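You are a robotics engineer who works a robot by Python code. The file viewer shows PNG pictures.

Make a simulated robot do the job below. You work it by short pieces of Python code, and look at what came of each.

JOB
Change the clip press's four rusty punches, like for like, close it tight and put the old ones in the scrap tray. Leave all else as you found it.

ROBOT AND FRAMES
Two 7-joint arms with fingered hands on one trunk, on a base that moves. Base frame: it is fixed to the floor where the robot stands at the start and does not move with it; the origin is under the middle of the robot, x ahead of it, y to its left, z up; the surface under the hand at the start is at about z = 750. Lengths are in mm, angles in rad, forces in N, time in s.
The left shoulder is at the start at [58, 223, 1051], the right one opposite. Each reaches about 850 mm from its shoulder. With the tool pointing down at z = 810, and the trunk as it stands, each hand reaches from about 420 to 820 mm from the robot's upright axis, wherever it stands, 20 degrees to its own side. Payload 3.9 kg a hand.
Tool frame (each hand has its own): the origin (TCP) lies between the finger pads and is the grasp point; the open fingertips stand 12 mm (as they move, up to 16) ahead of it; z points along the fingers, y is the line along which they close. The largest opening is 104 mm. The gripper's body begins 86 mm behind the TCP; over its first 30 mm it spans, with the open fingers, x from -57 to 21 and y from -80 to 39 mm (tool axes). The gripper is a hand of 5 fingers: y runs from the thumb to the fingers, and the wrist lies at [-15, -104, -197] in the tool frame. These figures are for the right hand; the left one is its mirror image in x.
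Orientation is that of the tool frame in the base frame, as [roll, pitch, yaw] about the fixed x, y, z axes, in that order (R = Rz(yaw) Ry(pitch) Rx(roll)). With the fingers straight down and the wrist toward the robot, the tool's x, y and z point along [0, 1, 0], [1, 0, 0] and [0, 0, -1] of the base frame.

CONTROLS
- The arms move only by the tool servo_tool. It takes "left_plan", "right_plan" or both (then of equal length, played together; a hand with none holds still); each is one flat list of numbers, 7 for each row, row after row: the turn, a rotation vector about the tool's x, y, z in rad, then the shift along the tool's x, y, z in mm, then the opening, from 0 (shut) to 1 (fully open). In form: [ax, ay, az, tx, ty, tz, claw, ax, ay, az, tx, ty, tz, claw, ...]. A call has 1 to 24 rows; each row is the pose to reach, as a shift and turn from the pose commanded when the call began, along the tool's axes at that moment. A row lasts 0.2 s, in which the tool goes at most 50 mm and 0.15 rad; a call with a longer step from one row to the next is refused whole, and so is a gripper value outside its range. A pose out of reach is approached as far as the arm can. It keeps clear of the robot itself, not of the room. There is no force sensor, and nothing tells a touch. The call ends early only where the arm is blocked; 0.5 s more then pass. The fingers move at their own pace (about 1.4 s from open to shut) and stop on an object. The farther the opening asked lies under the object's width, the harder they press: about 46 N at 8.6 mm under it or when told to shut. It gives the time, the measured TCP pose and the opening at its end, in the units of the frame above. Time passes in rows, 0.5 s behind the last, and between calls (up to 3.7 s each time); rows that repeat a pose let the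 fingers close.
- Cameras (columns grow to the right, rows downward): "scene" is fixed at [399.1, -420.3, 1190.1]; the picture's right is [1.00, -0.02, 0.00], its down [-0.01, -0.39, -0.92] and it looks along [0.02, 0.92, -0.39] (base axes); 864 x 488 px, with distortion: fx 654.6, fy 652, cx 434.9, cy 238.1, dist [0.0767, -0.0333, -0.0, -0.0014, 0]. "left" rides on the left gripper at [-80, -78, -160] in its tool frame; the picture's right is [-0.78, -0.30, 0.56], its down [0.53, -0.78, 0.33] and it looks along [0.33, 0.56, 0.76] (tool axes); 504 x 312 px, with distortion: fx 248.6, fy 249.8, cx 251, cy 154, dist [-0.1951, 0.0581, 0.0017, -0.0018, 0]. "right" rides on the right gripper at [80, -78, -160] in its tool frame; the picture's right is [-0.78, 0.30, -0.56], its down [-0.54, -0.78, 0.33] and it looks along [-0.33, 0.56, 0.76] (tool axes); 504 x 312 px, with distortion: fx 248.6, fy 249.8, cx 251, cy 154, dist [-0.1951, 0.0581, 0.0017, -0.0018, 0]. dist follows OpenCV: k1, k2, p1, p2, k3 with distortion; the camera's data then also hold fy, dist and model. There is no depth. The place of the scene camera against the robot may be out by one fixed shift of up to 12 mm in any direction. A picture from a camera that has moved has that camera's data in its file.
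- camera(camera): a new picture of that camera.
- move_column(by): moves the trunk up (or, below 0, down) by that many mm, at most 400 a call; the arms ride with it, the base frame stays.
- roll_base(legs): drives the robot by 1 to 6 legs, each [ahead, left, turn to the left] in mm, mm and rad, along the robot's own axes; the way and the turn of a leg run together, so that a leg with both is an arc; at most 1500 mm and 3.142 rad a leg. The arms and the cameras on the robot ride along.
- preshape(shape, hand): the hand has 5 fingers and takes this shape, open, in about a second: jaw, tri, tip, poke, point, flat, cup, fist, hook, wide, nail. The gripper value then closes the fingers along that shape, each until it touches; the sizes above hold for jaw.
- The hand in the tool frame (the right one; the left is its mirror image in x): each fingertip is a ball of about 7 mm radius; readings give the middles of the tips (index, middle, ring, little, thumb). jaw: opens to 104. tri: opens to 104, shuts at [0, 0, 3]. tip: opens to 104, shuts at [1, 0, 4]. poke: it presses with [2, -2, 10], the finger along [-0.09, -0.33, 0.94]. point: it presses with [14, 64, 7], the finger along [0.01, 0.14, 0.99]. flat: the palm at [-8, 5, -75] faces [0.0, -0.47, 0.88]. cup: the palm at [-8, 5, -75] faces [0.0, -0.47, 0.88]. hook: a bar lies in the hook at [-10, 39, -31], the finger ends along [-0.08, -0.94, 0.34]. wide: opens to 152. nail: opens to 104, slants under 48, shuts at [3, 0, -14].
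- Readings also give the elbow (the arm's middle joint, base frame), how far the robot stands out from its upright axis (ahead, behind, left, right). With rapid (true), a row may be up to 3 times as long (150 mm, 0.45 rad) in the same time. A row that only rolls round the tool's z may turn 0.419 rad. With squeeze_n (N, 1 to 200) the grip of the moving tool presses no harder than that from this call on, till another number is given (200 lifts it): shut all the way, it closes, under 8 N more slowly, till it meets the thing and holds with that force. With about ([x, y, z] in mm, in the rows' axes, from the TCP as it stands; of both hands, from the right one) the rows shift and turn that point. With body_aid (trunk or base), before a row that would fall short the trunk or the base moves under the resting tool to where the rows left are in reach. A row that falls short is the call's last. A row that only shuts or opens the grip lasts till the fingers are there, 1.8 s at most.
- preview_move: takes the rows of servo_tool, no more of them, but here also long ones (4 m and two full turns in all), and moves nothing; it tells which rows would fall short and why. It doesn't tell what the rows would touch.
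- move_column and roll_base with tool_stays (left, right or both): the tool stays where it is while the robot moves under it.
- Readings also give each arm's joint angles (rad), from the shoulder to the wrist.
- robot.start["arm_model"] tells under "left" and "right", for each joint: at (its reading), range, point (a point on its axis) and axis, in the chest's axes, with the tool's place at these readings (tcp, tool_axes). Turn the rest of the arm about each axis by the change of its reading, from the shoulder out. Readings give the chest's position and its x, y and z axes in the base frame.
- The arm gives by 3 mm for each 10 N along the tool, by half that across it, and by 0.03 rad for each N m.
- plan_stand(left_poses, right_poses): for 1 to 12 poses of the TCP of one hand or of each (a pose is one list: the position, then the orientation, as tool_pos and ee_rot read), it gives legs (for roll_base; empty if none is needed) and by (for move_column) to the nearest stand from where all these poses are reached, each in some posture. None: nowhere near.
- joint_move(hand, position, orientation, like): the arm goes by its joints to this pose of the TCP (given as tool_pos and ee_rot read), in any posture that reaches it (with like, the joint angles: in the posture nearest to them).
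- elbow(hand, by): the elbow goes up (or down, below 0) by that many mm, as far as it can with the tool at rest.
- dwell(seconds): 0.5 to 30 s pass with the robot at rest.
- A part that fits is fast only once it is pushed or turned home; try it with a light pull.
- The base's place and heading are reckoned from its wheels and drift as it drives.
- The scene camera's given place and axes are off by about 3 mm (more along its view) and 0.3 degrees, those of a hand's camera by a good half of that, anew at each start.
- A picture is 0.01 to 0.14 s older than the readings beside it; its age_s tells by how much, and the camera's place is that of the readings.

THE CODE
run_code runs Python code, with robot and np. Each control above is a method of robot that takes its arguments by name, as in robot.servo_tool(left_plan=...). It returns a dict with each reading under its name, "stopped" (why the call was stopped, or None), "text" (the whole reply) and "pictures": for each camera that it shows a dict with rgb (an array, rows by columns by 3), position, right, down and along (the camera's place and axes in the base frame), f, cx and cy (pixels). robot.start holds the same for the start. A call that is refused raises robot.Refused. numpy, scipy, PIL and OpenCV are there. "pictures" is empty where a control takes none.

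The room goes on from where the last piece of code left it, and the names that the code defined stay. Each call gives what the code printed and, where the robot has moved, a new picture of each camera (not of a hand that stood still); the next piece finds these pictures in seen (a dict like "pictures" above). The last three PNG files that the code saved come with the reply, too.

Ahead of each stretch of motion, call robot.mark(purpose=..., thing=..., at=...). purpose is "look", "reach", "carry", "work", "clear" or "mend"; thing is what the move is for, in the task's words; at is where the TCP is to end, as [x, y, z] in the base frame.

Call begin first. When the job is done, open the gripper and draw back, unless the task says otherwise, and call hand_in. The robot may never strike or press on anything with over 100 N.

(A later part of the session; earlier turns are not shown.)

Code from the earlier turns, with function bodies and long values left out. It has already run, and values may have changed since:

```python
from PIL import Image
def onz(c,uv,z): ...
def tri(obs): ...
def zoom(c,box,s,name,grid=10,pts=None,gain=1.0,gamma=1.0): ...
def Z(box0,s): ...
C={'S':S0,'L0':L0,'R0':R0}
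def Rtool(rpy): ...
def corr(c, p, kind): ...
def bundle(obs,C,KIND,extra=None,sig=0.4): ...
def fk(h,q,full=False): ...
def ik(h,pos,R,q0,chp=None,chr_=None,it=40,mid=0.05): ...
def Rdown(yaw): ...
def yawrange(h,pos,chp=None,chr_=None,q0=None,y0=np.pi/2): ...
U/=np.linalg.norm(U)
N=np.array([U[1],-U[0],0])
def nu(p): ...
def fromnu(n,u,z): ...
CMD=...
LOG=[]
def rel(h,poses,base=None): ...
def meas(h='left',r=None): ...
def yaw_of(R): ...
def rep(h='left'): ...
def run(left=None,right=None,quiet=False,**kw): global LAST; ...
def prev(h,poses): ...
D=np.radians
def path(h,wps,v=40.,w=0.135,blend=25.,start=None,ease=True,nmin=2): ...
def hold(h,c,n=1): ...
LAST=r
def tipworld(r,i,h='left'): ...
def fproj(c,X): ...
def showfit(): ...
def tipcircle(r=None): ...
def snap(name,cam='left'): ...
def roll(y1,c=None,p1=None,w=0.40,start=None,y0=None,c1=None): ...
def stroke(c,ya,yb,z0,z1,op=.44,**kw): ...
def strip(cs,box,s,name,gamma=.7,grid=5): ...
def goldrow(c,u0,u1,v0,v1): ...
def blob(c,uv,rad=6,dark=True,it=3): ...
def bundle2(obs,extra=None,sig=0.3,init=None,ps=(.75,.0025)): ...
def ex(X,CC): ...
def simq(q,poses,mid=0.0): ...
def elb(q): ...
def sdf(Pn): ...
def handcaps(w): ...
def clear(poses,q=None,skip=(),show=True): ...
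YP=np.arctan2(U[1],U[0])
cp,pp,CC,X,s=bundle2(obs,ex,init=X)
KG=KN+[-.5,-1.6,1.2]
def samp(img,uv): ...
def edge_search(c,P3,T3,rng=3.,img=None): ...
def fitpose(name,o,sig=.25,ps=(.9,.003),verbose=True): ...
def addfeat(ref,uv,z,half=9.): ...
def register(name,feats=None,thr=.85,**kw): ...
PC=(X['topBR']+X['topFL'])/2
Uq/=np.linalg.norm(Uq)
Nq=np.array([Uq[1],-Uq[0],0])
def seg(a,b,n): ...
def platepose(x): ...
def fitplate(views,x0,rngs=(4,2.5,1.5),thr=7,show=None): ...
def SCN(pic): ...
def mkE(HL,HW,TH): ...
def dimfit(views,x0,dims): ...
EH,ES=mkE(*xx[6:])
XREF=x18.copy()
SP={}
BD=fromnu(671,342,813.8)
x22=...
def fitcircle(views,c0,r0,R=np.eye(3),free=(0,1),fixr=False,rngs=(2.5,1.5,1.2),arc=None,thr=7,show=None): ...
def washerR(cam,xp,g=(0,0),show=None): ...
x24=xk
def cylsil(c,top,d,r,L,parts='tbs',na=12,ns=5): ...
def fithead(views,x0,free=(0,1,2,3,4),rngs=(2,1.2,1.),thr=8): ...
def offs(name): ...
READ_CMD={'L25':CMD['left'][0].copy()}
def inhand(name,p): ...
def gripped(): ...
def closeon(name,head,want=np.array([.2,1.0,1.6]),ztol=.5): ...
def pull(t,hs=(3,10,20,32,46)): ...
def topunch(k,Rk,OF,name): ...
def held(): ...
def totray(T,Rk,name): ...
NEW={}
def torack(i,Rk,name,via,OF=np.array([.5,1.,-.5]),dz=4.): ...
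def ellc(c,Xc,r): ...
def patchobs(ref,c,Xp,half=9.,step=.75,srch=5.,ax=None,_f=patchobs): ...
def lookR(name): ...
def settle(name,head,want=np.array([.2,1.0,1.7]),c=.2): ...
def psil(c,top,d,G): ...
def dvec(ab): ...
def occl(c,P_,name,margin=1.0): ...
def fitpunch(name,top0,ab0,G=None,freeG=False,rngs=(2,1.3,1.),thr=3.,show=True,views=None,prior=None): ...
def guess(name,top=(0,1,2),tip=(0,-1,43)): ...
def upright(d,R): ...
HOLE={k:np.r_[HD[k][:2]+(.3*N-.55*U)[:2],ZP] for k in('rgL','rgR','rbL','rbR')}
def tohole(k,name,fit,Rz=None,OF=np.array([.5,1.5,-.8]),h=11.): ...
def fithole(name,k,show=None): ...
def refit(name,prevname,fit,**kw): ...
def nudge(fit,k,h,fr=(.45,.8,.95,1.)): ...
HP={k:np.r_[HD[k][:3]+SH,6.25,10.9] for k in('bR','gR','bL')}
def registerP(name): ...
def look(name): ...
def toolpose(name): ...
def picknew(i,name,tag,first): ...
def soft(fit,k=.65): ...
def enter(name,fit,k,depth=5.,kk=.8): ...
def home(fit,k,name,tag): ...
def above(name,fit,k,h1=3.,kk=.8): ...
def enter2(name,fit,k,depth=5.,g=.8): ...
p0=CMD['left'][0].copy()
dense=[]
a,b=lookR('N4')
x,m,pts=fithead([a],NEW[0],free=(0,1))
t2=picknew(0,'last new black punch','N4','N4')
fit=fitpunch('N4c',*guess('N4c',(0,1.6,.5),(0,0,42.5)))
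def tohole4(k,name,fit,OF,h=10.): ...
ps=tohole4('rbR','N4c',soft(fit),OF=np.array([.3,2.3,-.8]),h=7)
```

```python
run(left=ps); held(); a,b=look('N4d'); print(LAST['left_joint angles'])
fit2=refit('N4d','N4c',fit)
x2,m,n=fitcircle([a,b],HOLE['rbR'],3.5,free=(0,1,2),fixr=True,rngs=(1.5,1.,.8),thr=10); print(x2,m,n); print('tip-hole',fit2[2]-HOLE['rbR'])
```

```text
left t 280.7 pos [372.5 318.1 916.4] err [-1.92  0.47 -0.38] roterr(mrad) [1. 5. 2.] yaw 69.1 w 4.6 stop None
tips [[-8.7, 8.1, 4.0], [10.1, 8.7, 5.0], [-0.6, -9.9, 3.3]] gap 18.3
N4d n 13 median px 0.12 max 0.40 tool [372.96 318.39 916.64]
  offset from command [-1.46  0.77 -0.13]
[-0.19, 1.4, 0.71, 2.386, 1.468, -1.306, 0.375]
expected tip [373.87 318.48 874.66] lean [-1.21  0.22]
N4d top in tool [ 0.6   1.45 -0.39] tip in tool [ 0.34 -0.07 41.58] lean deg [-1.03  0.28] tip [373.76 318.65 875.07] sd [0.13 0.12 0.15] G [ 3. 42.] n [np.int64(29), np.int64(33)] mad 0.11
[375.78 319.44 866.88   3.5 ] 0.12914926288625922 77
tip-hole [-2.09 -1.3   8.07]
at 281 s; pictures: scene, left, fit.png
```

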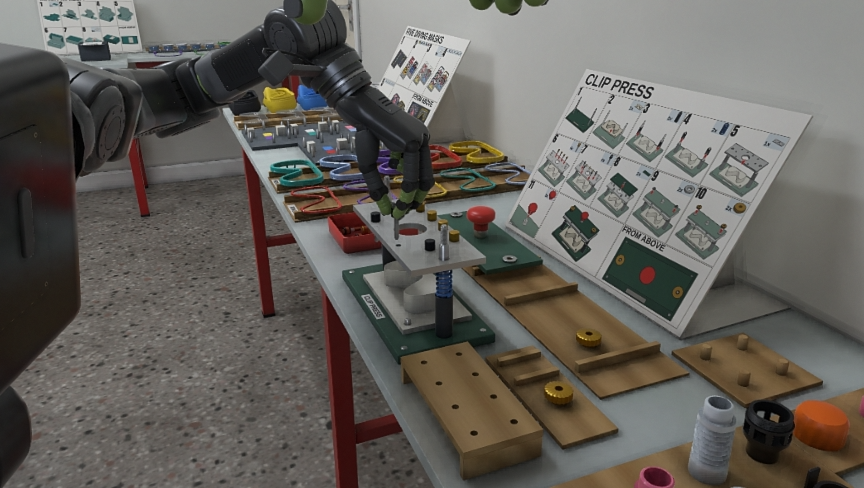

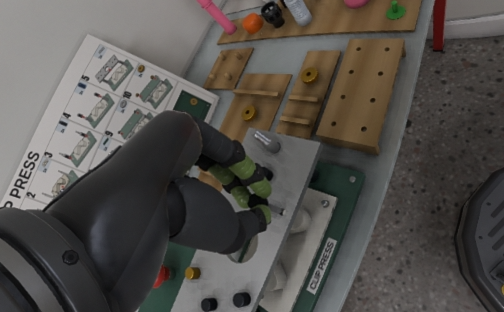

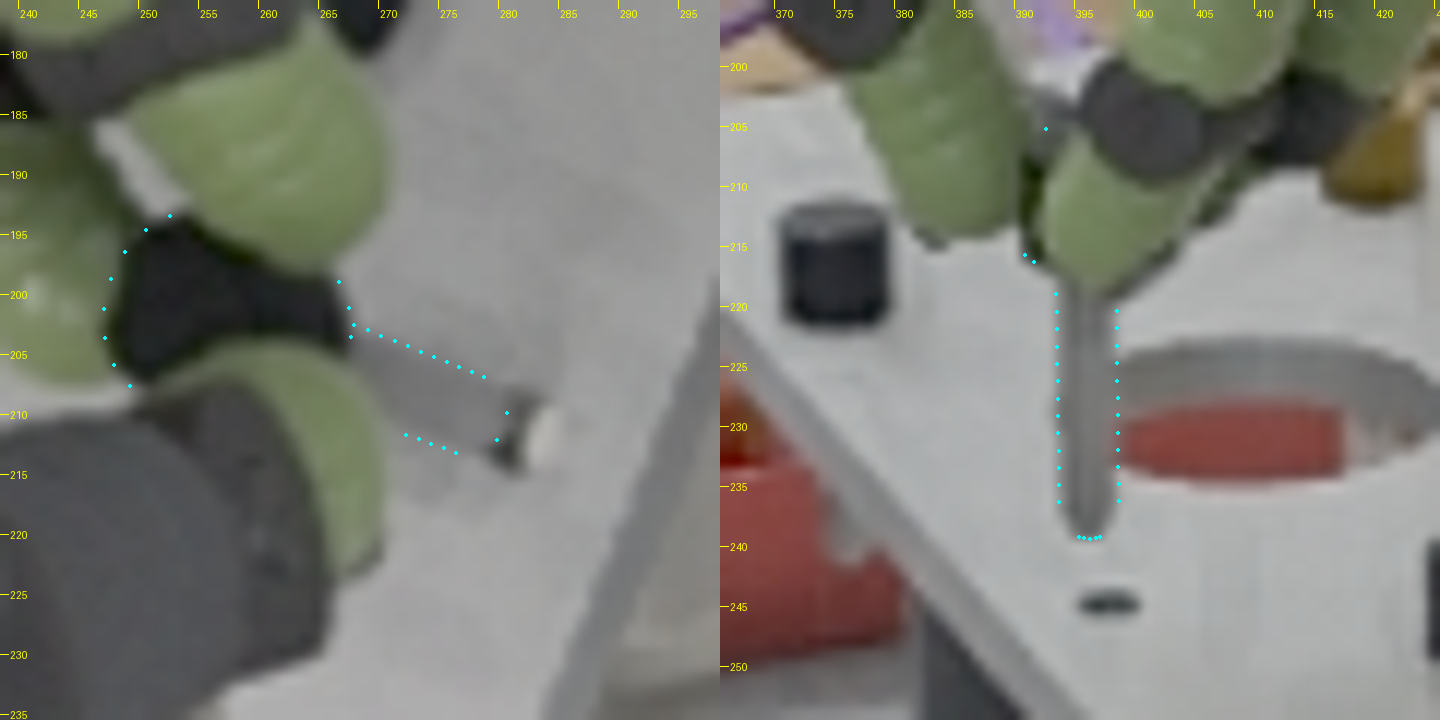

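```python
HOLE['rbR']=np.array([375.85,319.75,867.0])
robot.mark(purpose='work',thing='last new black punch',at=(CMD['left'][0]+[2,1,-37]).round(1).tolist())
f2=(fit2[0],fit2[1],fit2[2]+np.array([.6,.3,0]))
above('N4d',f2,'rbR',h1=3.5); a,b=look('N4e'); fit3=refit('N4e','N4d',fit2); print('tip-hole',fit3[2]-HOLE['rbR'])
```

```text
left t 282.0 pos [376.7 321.7 911.2] err [ 1.39  3.1  -0.98] roterr(mrad) [1. 2. 2.] yaw 69.1 w 4.5 stop None
tips [[-8.0, 7.2, 3.5], [10.1, 8.7, 5.0], [0.5, -10.8, 2.6]] gap 18.8
N4e n 13 median px 0.14 max 0.66 tool [375.65 320.8  911.35]
  offset from command [ 0.34  2.2  -0.83]
expected tip [377.12 320.96 869.8 ] lean [-0.11  0.16]
N4e top in tool [ 0.78  1.74 -0.09] tip in tool [ 0.29 -0.09 41.86] lean deg [-0.62  0.03] tip [377.09 320.93 869.51] sd [0.13 0.14 0.25] G [ 3. 42.] n [np.int64(33), np.int64(34)] mad 0.14
tip-hole [1.24 1.18 2.51]
at 282 s; pictures: scene, left, fit.png
```

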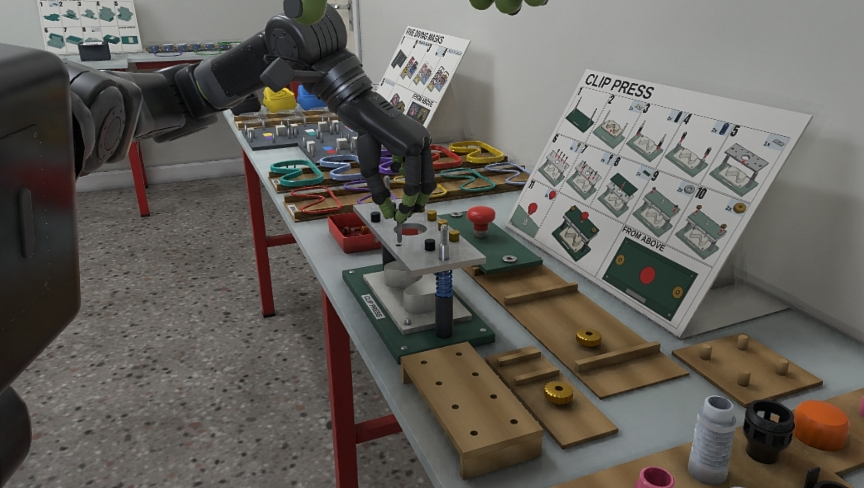

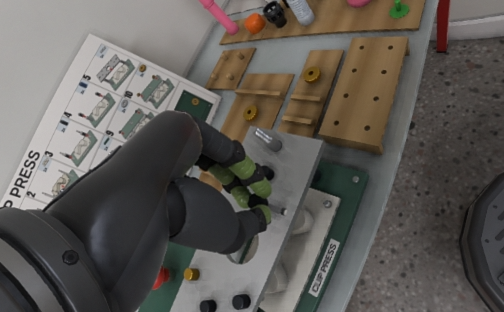

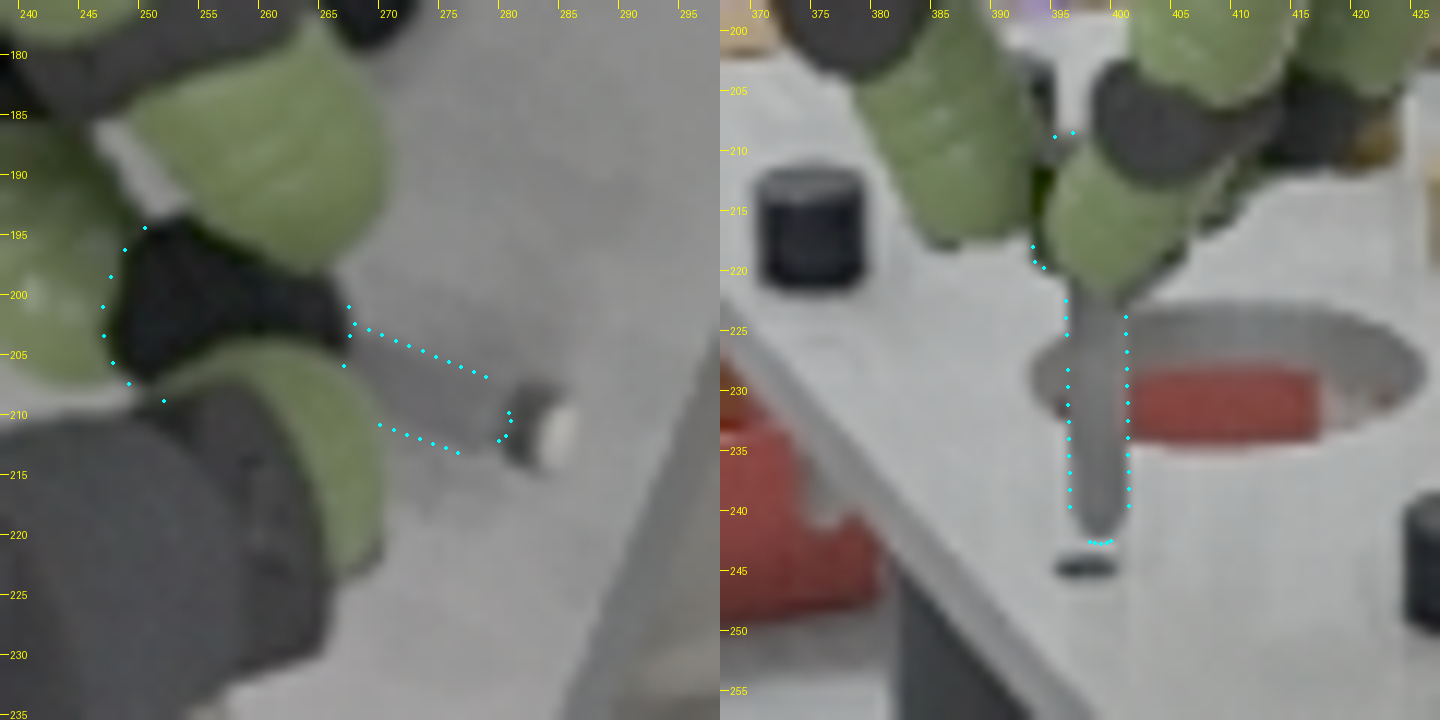

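```python
p0,R=CMD['left']; e=HOLE['rbR']-fit3[2]; h=-e[2]
run(left=[(p0+np.r_[e[:2]*f*.95,z-h],R,0.) for f,z in((.8,h),(1,h*.8),(1,1.),(1,-1.),(1,-3.2),(1,-5))]); held()
a,b=look('N4f'); tp0,tR0=toolpose('N4e'); tp,tR=toolpose('N4f'); print('rigid tip',tp+tR@tR0.T@(fit3[2]-tp0)-HOLE['rbR'])
fit4=refit('N4f','N4e',fit3); print('tip-hole',fit4[2]-HOLE['rbR'])
```

```text
left t 283.5 pos [373.3 319.1 903.2] err [-0.83  1.62 -1.47] roterr(mrad) [1. 2. 2.] yaw 69.1 w 3.8 stop None
tips [[-8.0, 7.2, 3.5], [10.1, 8.7, 5.0], [0.2, -11.6, 2.6]] gap 19.5
N4f n 13 median px 0.11 max 0.85 tool [374.34 319.17 904.38]
  offset from command [ 0.21  1.69 -0.29]
rigid tip [-0.07 -0.49 -4.46]
expected tip [375.78 319.26 862.54] lean [-0.62 -0.02]
N4f top in tool [ 0.89  1.28 -0.25] tip in tool [ 1.09 -0.57 41.71] lean deg [-0.3   0.86] tip [375.62 320.17 862.69] sd [0.13 0.18 0.23] G [ 3. 42.] n [np.int64(28), np.int64(27)] mad 0.12
tip-hole [-0.23  0.42 -4.31]
at 284 s; pictures: scene, left, fit.png
```

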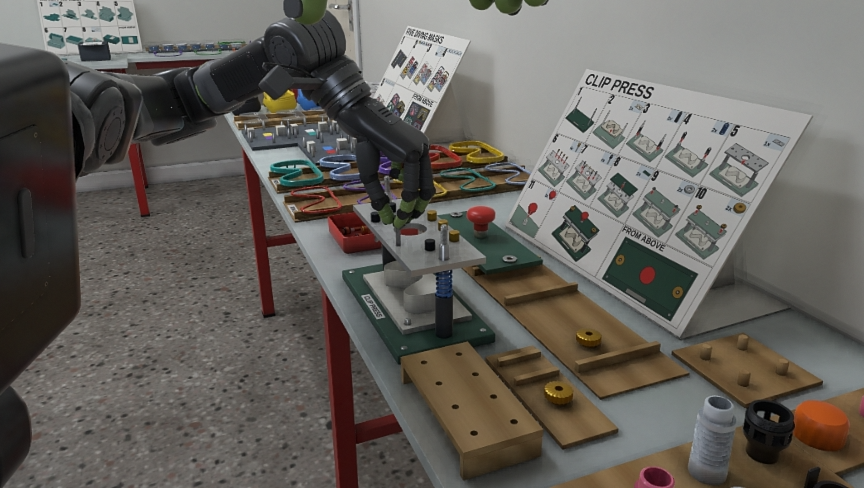

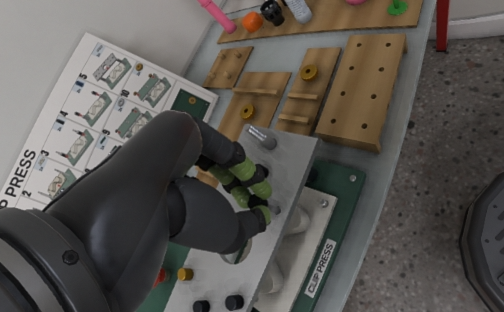

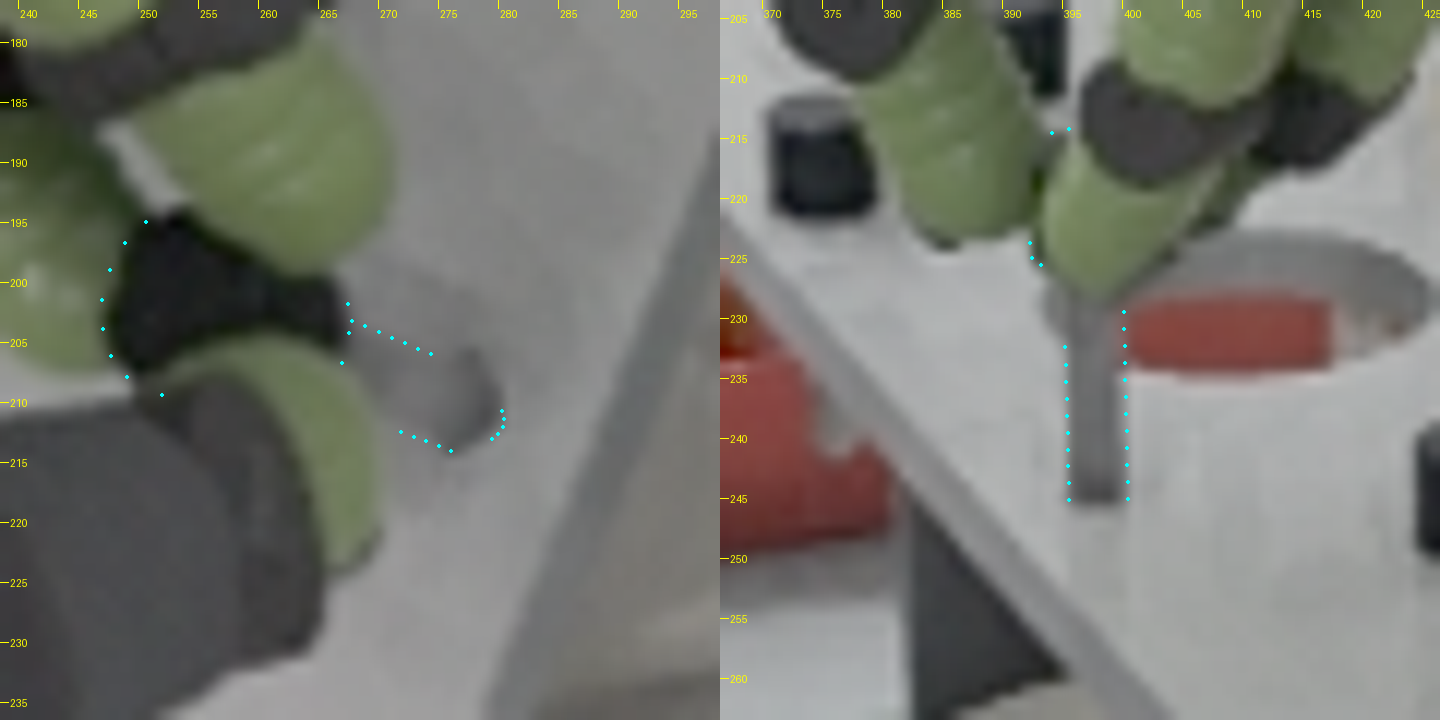

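```python
print({k:v[:3] for k,v in HP.items()})
ok=home(fit4,'rbR','last new black punch','N4g'); print(ok)
```

```text
{'bR': array([414.59, 305.71, 878.3 ]), 'gR': array([444.79, 331.81, 878.3 ]), 'bL': array([363.96, 438.99, 878.3 ])}
left t 285.2 pos [373.9 318.7 883.2] err [-0.25  1.02  2.92] roterr(mrad) [ 2. -3. -0.] yaw 69.0 w 0.1 stop None
left t 286.3 pos [373.7 319.2 880. ] err [-0.45  1.52 -0.28] roterr(mrad) [-0.  4.  2.] yaw 69.1 w 27.5 stop None
N4g n 12 median px 0.18 max 0.47 tool [374.4  319.02 879.14]
  offset from command [ 0.26  1.33 -1.14]
seated head [375.87 319.28 878.31] [375.85 319.75 867.  ] 0.16801200060489302
True
at 286 s; pictures: scene, left, c.png, b.png
```

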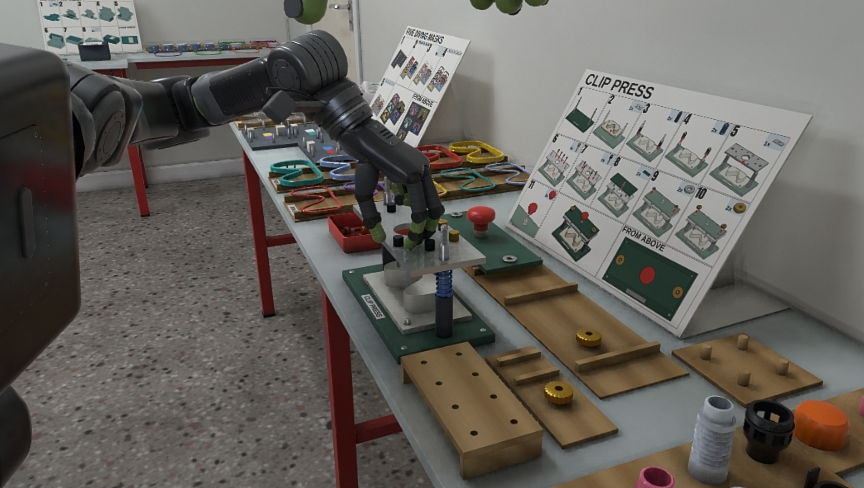

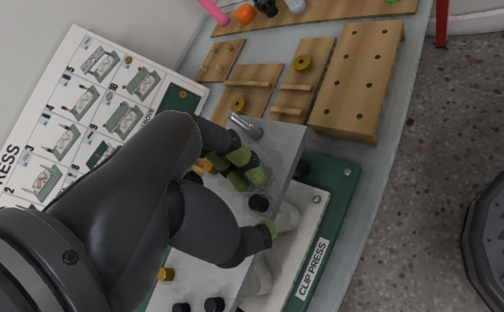

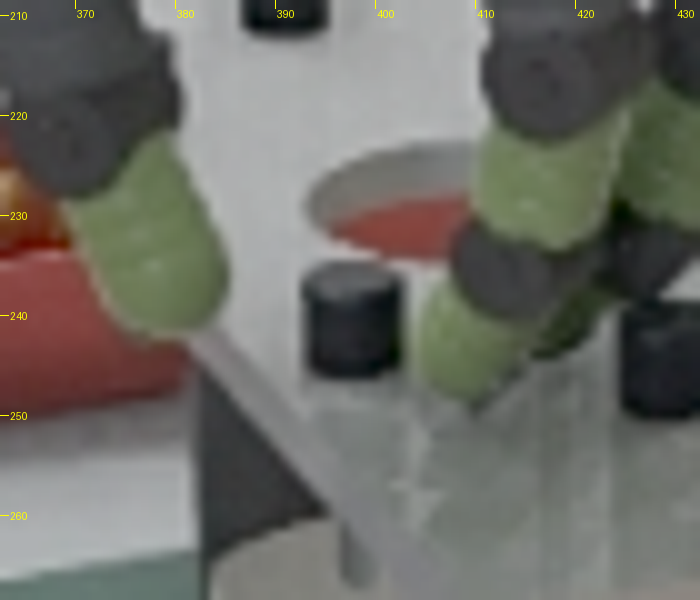

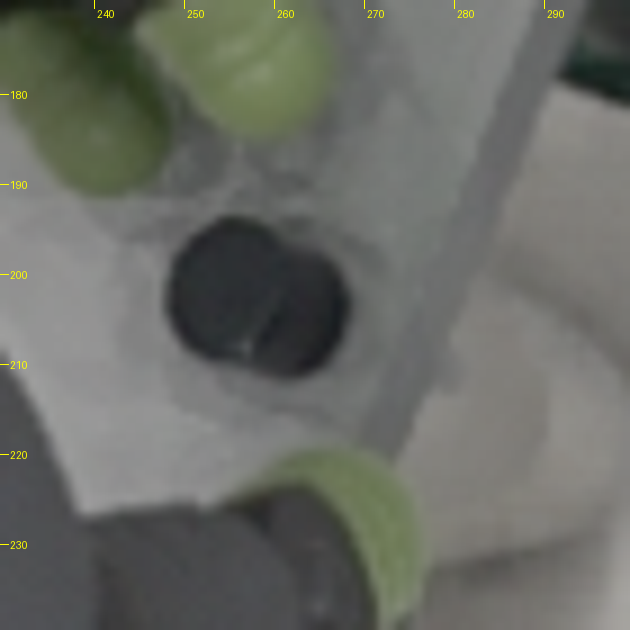

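```python
for k,names in (('rgR',['N3d','N3e','N3f','N3g','N2f']),('rgL',['N4d','N4e','N4f','N4g','N2f'])):
    x_,m,pts=fithead([CC[n] for n in names],np.r_[HOLE[k][:2],878.3,6.25,10.9],free=(0,1,2)); print(k,x_,m,HOLE[k])
x_,m,pts=fithead([CC[n] for n in ['N3d','N3e','N3f','N3g','N2f']],HP['gR'],free=(0,1,2)); print('gR',x_,m)
sc=SP['N3c']; zoom(sc,(350,185,490,280),10,'c.png',gamma=.8)
print('XREF',XREF,'x22',x22,'x24',x24,'KG',KG,'BD',BD, 'YP',YP)
print([k for k in C.keys()])
```

```text
rgR [432.82 368.7  877.85   6.25  10.9 ] 0.1535646891873077 [432.72 368.55 867.4 ]
rgL [414.67 404.21 880.49   6.25  10.9 ] 0.3858611131128529 [419.09 404.01 867.4 ]
gR [444.82 331.82 878.21   6.25  10.9 ] 0.09111719049130901
XREF [ 0.43  0.61  0.43  0.   -0.   -0.  ] x22 [169.82 140.03 -97.89   0.01   0.    -0.01] x24 [ 169.59  138.59 -111.98   -0.01    0.03   -0.02] KG [392.36 372.86 927.2 ] BD [502.28 561.18 813.6 ] YP 1.9401537498558898
['S', 'L0', 'R0', 'R1', 'L1', 'L2', 'L3', 'L4', 'L5', 'L6', 'L7', 'L8', 'L9', 'L10', 'L11', 'L12', 'L13', 'L14', 'L15', 'L16', 'L17', 'L18', 'L19', 'L20', 'L21', 'L22', 'L23', 'L24', 'L25', 'L26', 'L27', 'L28', 'L29', 'L30', 'L31', 'L32', 'L33', 'L34', 'L35', 'L36', 'L37', 'L38', 'L39', 'L40', 'L41', 'L42', 'L43', 'L44', 'L45', 'L46', 'L47', 'L48', 'L49', 'L50', 'L51', 'L52', 'L53', 'L54', 'L55', 'L56', 'L57', 'Lt', 'N2a', 'N2b', 'N2c', 'N2d', 'N2e', 'N2f', 'N3', 'N3a', 'N3b', 'N3c', 'N3d', 'N3e', 'N3f', 'N3g', 'N4', 'N4a', 'N4b', 'N4c', 'N4d', 'N4e', 'N4f', 'N4g']
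at 286 s; pictures: c.png
```

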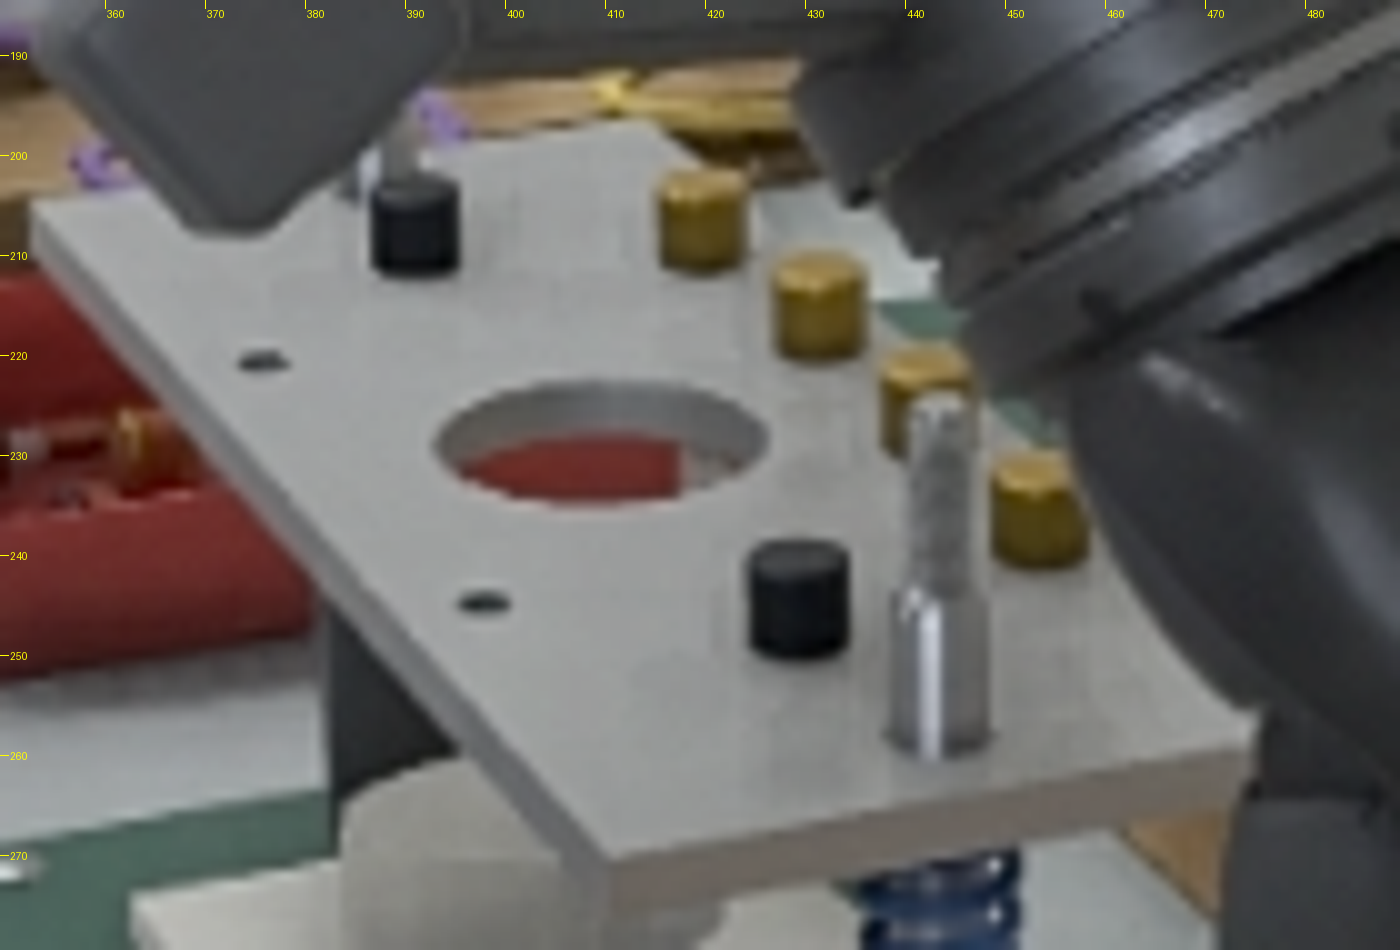

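```python
print('PC',PC,'Nq',Nq,'Uq',Uq)
print([ (e[0][0].round(1).tolist(),e[0][-1].round(1).tolist(),len(e[0])) for e in EH]); print([ (e[0][0].round(1).tolist(),e[0][-1].round(1).tolist(),len(e[0])) for e in ES])
p,R=platepose(x24)
wl=p+R@np.array([0,102.2,3.]); wr=p+R@np.array([0,-102.2,3.]); print(wl,wr)
for n in CC:
    c=CC[n]
    if ((wl-c['position'])@c['along'])<50: continue
    u=fproj(c,wl)[0]; v=fproj(c,wr)[0]
    if 10<u[0]<494 and 10<u[1]<302: print(n,u.round(0),v.round(0),round(np.linalg.norm(wl-c['position'])))
sc=SCN(SP['N4g']); zoom(sc,(430,195,550,285),11,'c.png',gamma=.7,pts=fproj(sc,np.array([wl,wr])))
```

```text
PC [392.9  373.66 886.17] Nq [0.93 0.36 0.  ] Uq [-0.36  0.93  0.  ]
[([46.9, -113.9, 0.0], [46.9, -25.0, 0.0], 20), ([42.9, -117.9, 0.0], [16.0, -117.9, 0.0], 8), ([-14.0, -117.9, 0.0], [-42.9, -117.9, 0.0], 8), ([-46.9, -55.0, -7.6], [-46.9, 113.9, -7.6], 30), ([-43.9, 117.9, 0.0], [-24.9, 117.9, 0.0], 6)]
[([46.9, -114.9, 0.0], [46.9, -5.0, 0.0], 20), ([43.9, -117.9, 0.0], [22.0, -117.9, 0.0], 7), ([-18.0, -117.9, 0.0], [-43.9, -117.9, 0.0], 7), ([-43.9, 117.9, 0.0], [-18.0, 117.9, 0.0], 7), ([-46.9, -112.9, 0.0], [-46.9, 102.9, 0.0], 20), ([46.9, -117.9, -2.0], [46.9, -117.9, -6.0], 3), ([-46.9, 70.0, -7.6], [-46.9, 113.9, -7.6], 10), ([43.9, -117.9, -7.6], [15.0, -117.9, -7.6], 8)]
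[467.17 659.66 775.75] [537.05 467.6  778.64]
L0 [220. 221.] [273. 156.] 624
L18 [175. 195.] [256. 138.] 508
L4 [413.  75.] [499. 250.] 356
L6 [413.  77.] [499. 250.] 357
L8 [485. 121.] [478. 341.] 336
S [456. 215.] [511. 258.] 1154
L19 [174. 195.] [255. 138.] 510
L20 [179. 196.] [260. 140.] 515
L21 [179. 192.] [260. 139.] 518
L22 [208. 249.] [387. 159.] 292
L23 [199. 249.] [385. 153.] 282
L24 [196. 249.] [382. 152.] 282
L25 [171. 286.] [235. 180.] 452
L26 [160. 286.] [225. 176.] 439
L27 [182. 285.] [244. 183.] 465
L31 [173. 302.] [232. 205.] 491
L38 [148. 275.] [197. 162.] 463
L39 [149. 276.] [198. 163.] 461
L40 [171. 277.] [216. 172.] 490
L52 [184. 297.] [248. 192.] 458
L53 [178. 296.] [243. 190.] 455
L54 [175. 296.] [240. 189.] 451
L55 [163. 297.] [230. 185.] 436
L56 [163. 297.] [230. 185.] 436
N3d [169. 276.] [216. 170.] 486
N3e [166. 279.] [213. 172.] 483
N3f [162. 278.] [210. 170.] 477
N3g [149. 276.] [198. 164.] 463
at 286 s; pictures: c.png
```

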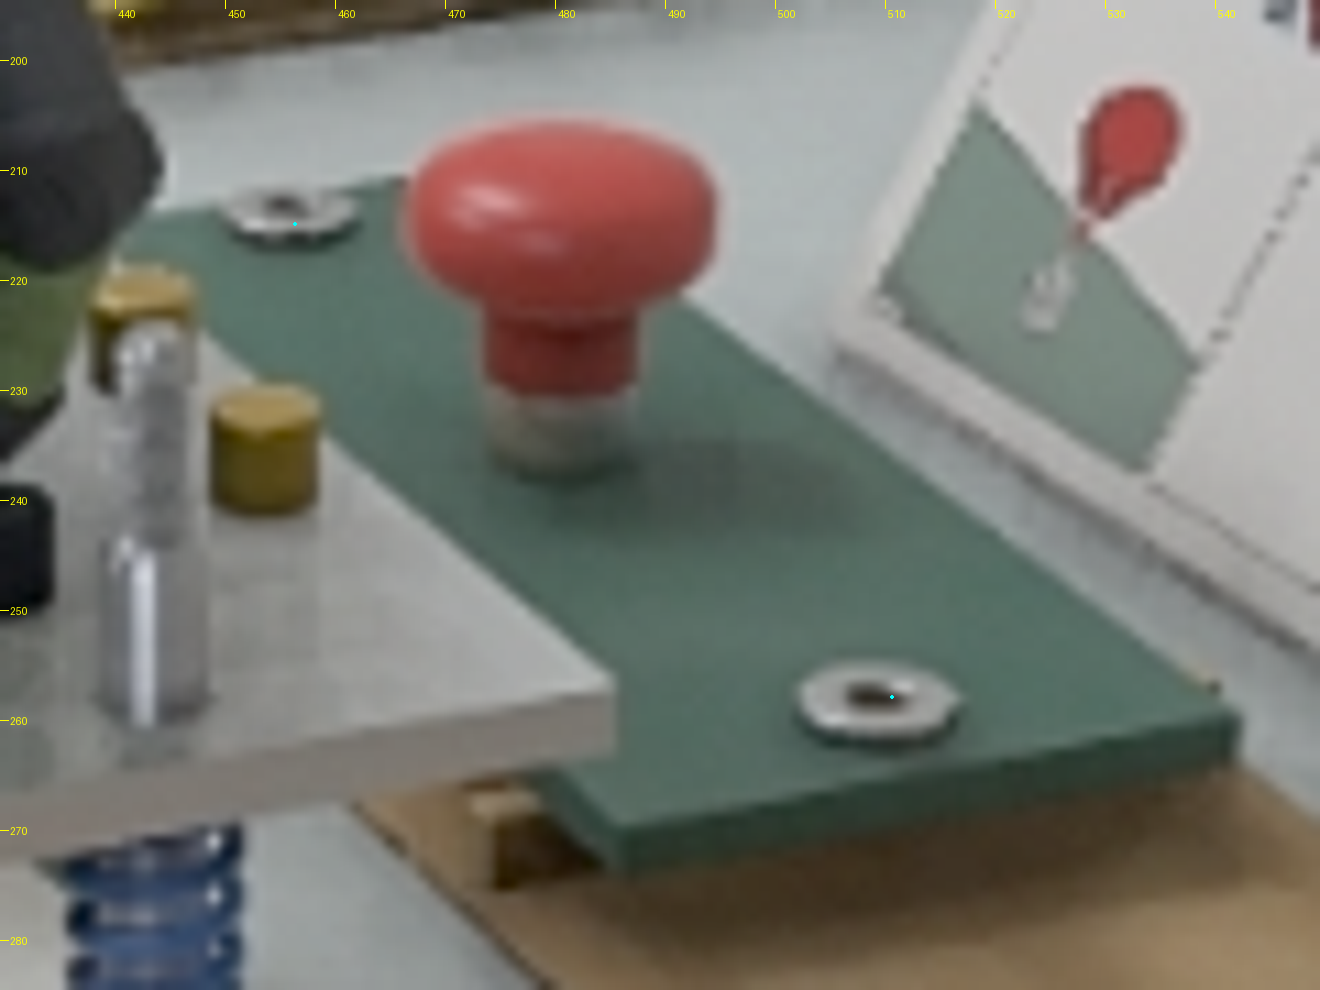

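```python
def up(n,s=2): return Image.fromarray(C[n]['rgb']).resize((504*s,312*s),Image.LANCZOS)
W=Image.new('RGB',(2016,1248))
for i,n in enumerate(['L19','L22','L24','N3d']): W.paste(up(n),(1008*(i%2),624*(i//2)))
W.save('m.png')
for n in ['L18','L19','L20','L21','L22','L23','L24']:
    try: print(n,toolpose(n)[0],READ_CMD.get(n))
    except Exception as e: print(n,e)
for i,l in enumerate(LOG):
    p=l['cmd']['left'][0]
    if np.linalg.norm(p[:2]-KG[:2])<12 or np.linalg.norm(p[:2]-BD[:2])<12: print(i,p,l.get('left_opening',None),[k for k in l.keys()][:0], np.array(l['left_fingertips'])[[0,1,4]].tolist())
print(LOG[-1].keys())
```

```text
L18 [393.68 376.68 925.  ] None
L19 [393.04 374.34 925.88] None
L20 [392.96 376.   935.95] None
L21 [392.78 372.55 936.58] None
L22 [502.58 564.05 828.73] None
L23 [502.64 564.18 814.51] None
L24 [502.51 562.   812.53] None
24 [392.86 374.46 926.  ] None [] [[-8.4, 39.3, 3.7], [7.1, 38.3, 3.7], [0.1, -39.8, 3.0]]
25 [392.36 372.86 927.2 ] None [] [[-8.1, 24.4, 4.8], [9.2, 25.7, 1.8], [0.6, -27.7, 2.4]]
26 [392.36 372.86 937.2 ] None [] [[-8.7, 24.7, 4.5], [8.1, 25.5, 4.0], [0.6, -27.7, 2.4]]
27 [392.77 371.2  938.2 ] None [] [[-8.7, 24.7, 4.5], [8.1, 25.5, 4.0], [0.9, -28.0, 3.2]]
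28 [502.28 561.18 829.8 ] None [] [[-7.4, 24.4, 4.8], [9.9, 25.4, 4.2], [0.9, -28.0, 3.2]]
29 [502.28 561.18 813.6 ] None [] [[-7.4, 24.4, 4.8], [9.9, 25.4, 4.2], [0.9, -28.0, 3.2]]
30 [502.28 561.18 813.6 ] None [] [[-7.8, 39.7, 4.0], [8.8, 39.8, 3.9], [-0.8, -41.8, 3.1]]
dict_keys(['stopped', 'text', 'time_s', 'left_tool_pos', 'left_ee_rot', 'left_gripper_width', 'left_shape', 'left_fingertips', 'left_joint angles', 'left_elbow', 'right_tool_pos', 'right_ee_rot', 'right_gripper_width', 'right_shape', 'right_fingertips', 'right_joint angles', 'right_elbow', "left joints allow a turn about the tool's z of", 'trunk travel left (down, up)', 'robot x, y, heading', 'stands out', 'chest position', 'chest axes', 'cmd'])
at 286 s; pictures: none, as the robot has not moved
```

View m.png

```text
The path m.png is not an absolute path, it should start with `/`. Maybe you meant /m.png?
```

```python
import os; print(os.getcwd()); W.resize((1764,1092)).save('m2.png')
```

```text
/workdir/runs/start0
at 286 s; pictures: m2.png
```

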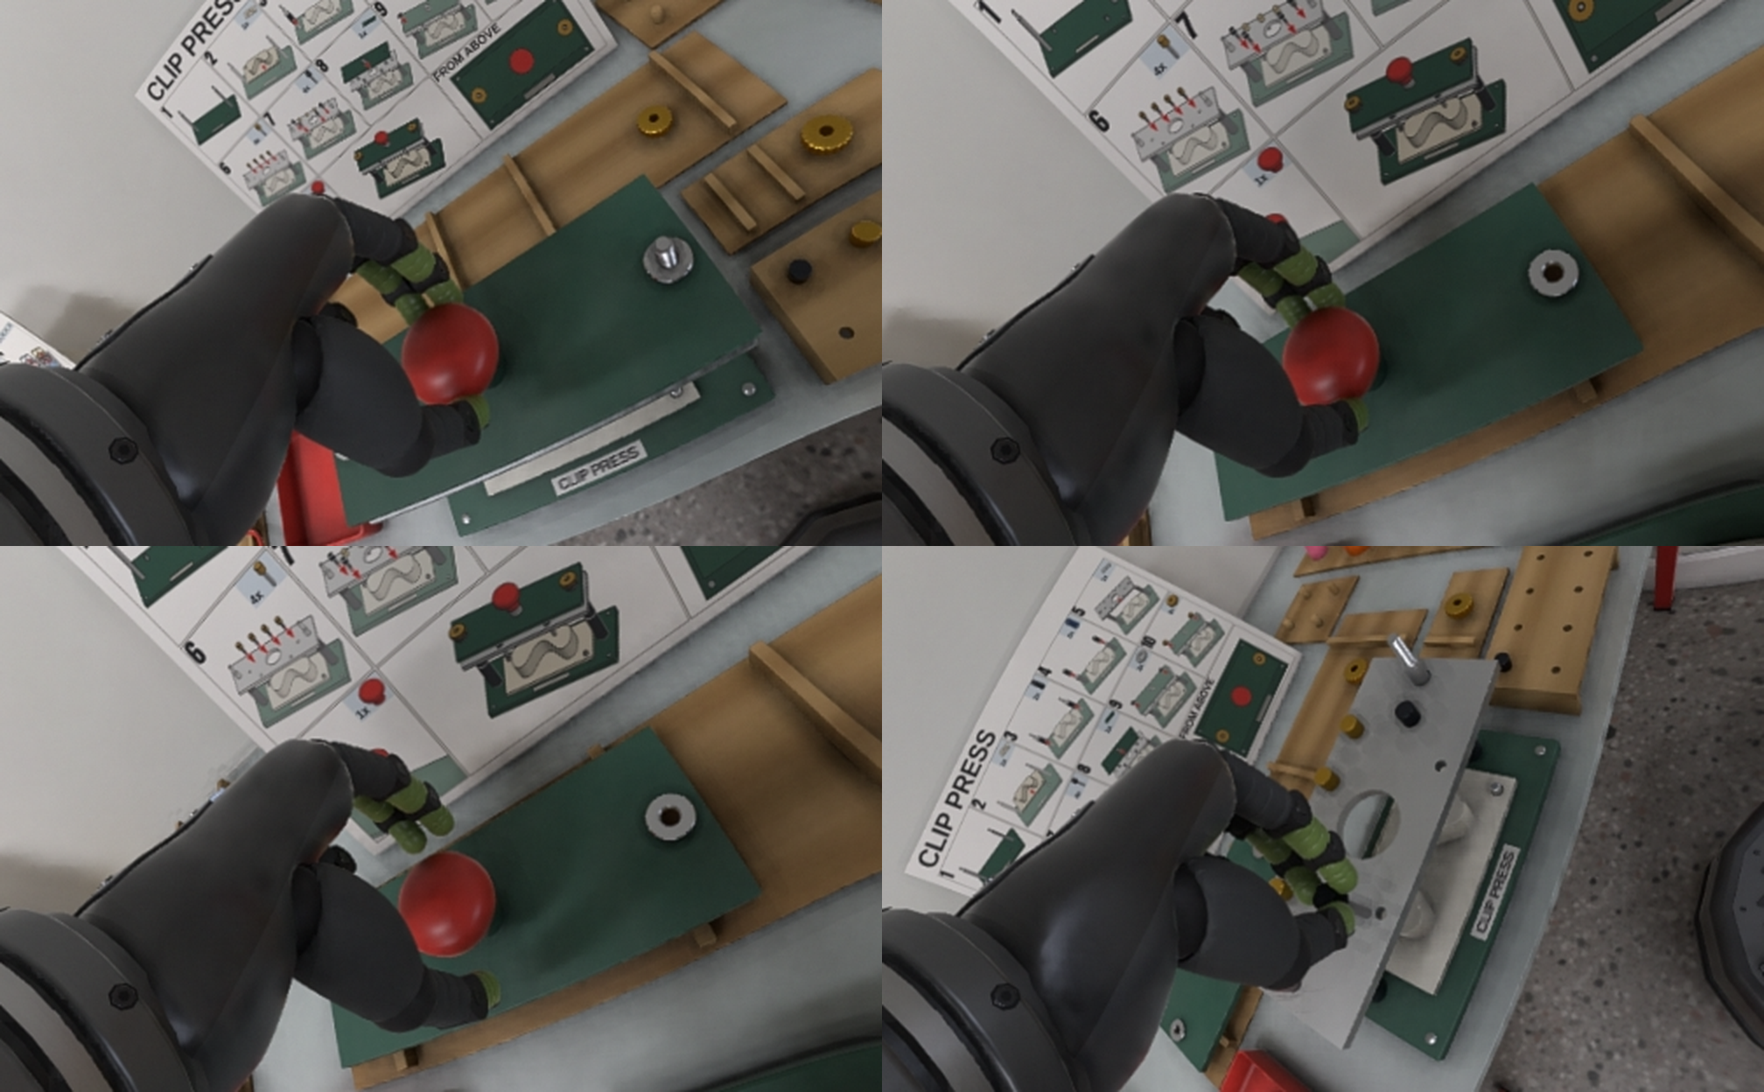

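```python
def seg(a,b,n):
    a=np.array(a,float); b=np.array(b,float); M=a+np.linspace(0,1,n)[:,None]*(b-a); T=np.tile((b-a)/np.linalg.norm(b-a),(n,1)); return M,T
ims=[]
p,R=platepose(x24)
corn=np.array([[46.9,117.9,0],[-46.9,117.9,0],[-46.9,-117.9,0],[46.9,-117.9,0],[46.9,117.9,0]])
O=np.vstack([seg(a_,b_,30)[0] for a_,b_ in zip(corn[:-1],corn[1:])])
for n in ['N3d','N3g','L25','L40']:
    c=CC[n]; u=fproj(c,wl)[0].astype(int); zoom(c,(u[0]-35,u[1]-45,u[0]+45,min(312,u[1]+25)),9,'_t.png',gamma=.6,pts=fproj(c,p+O@R.T)); ims.append(Image.open('_t.png').copy())
os.remove('_t.png')
W=Image.new('RGB',(1440,1260)); [W.paste(im,(720*(i%2),630*(i//2))) for i,im in enumerate(ims)]; W.save('m3.png')
print(x24.round(4))
```

```text
[ 169.59  138.59 -111.98   -0.01    0.03   -0.02]
at 286 s; pictures: m3.png
```

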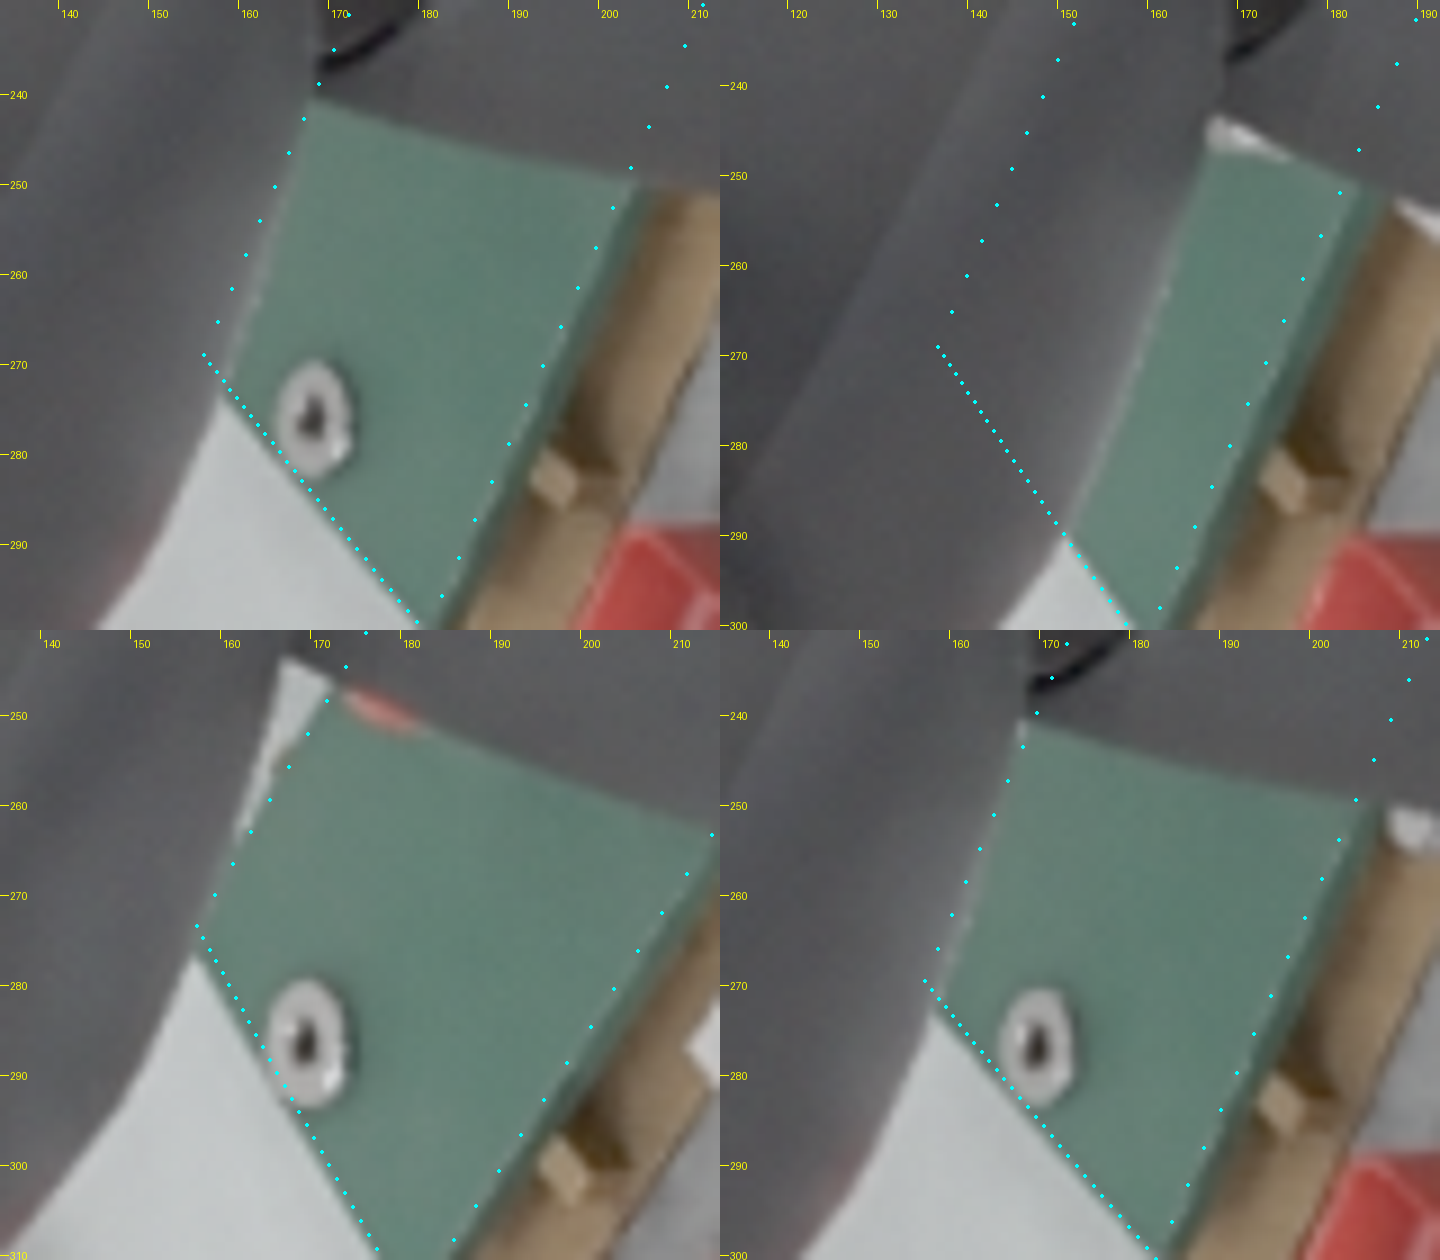

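```python
sc=SCN(SP['N4g'])
ES2=[seg([46.9,-113,0],[46.9,10,0],24),seg([43,-117.9,0],[-43,-117.9,0],14),seg([43,-117.9,-7.6],[-40,-117.9,-7.6],14),seg([-46.9,-115,-7.6],[-46.9,-95,-7.6],5),seg([40,117.9,0],[22,117.9,0],6),seg([-18,117.9,0],[-38,117.9,0],6),seg([46.9,-117.9,-2],[46.9,-117.9,-6],3)]
EL=[seg([35,117.9,0],[16,117.9,0],6),seg([-16,117.9,0],[-44,117.9,0],10),seg([-46.9,113,-7.6],[-46.9,30,-7.6],20)]
xs=fitplate([(sc,ES2),(CC['N3d'],EL),(CC['L40'],EL),(CC['L25'],EL[:1]+[seg([-46.9,90,-7.6],[-46.9,40,-7.6],10)])],x24*[1,1,1,0,0,1],rngs=(3,2,1.2),show=[((430,195,550,285),11,'c.png')])
print(xs.round(4)*[1,1,1,1000,1000,1000], x24*[1,1,1,1000,1000,1000])
p,R=platepose(xs)
for nm,sg,views in (('L',1,[sc,CC['N3d'],CC['L40'],CC['L25']]),('R',-1,[sc])):
    c0=p+R@np.array([0,102.2*sg,3.])
    for v in views:
        x_,m,n=fitcircle([v],c0,11.,R=R,fixr=True,rngs=(2.5,1.5,1.)); print(nm,(R.T@(x_[:3]-p)-[0,102.2*sg,0]).round(2),round(m,2),n)
    if len(views)>1:
        x_,m,n=fitcircle(views,c0,11.,R=R,free=(0,1,2),rngs=(2.5,1.5,1.)); print(nm,'all',(R.T@(x_[:3]-p)-[0,102.2*sg,0]).round(2),x_[3],round(m,2),n)
```

```text
plate dn,du,dz [ 169.96  135.97 -109.02] turn mrad [  9.4 -11.3 -36.3] n 136 mad 0.24
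[ 169.96  135.97 -109.02    9.4   -11.3   -36.3 ] [ 169.59  138.59 -111.98  -13.91   34.69  -15.31]
L [ 0.25 -6.99  3.06] 0.19 37
L [-6.03  1.99  3.05] 0.11 47
L [-5.08  1.81  3.04] 0.15 45
L [-4.27  1.37  3.03] 0.12 47
L all [-2.07  3.92 -0.12] 10.88209843067587 0.19 183
R [-1.15  2.08  2.99] 0.17 44
at 286 s; pictures: c.png
```

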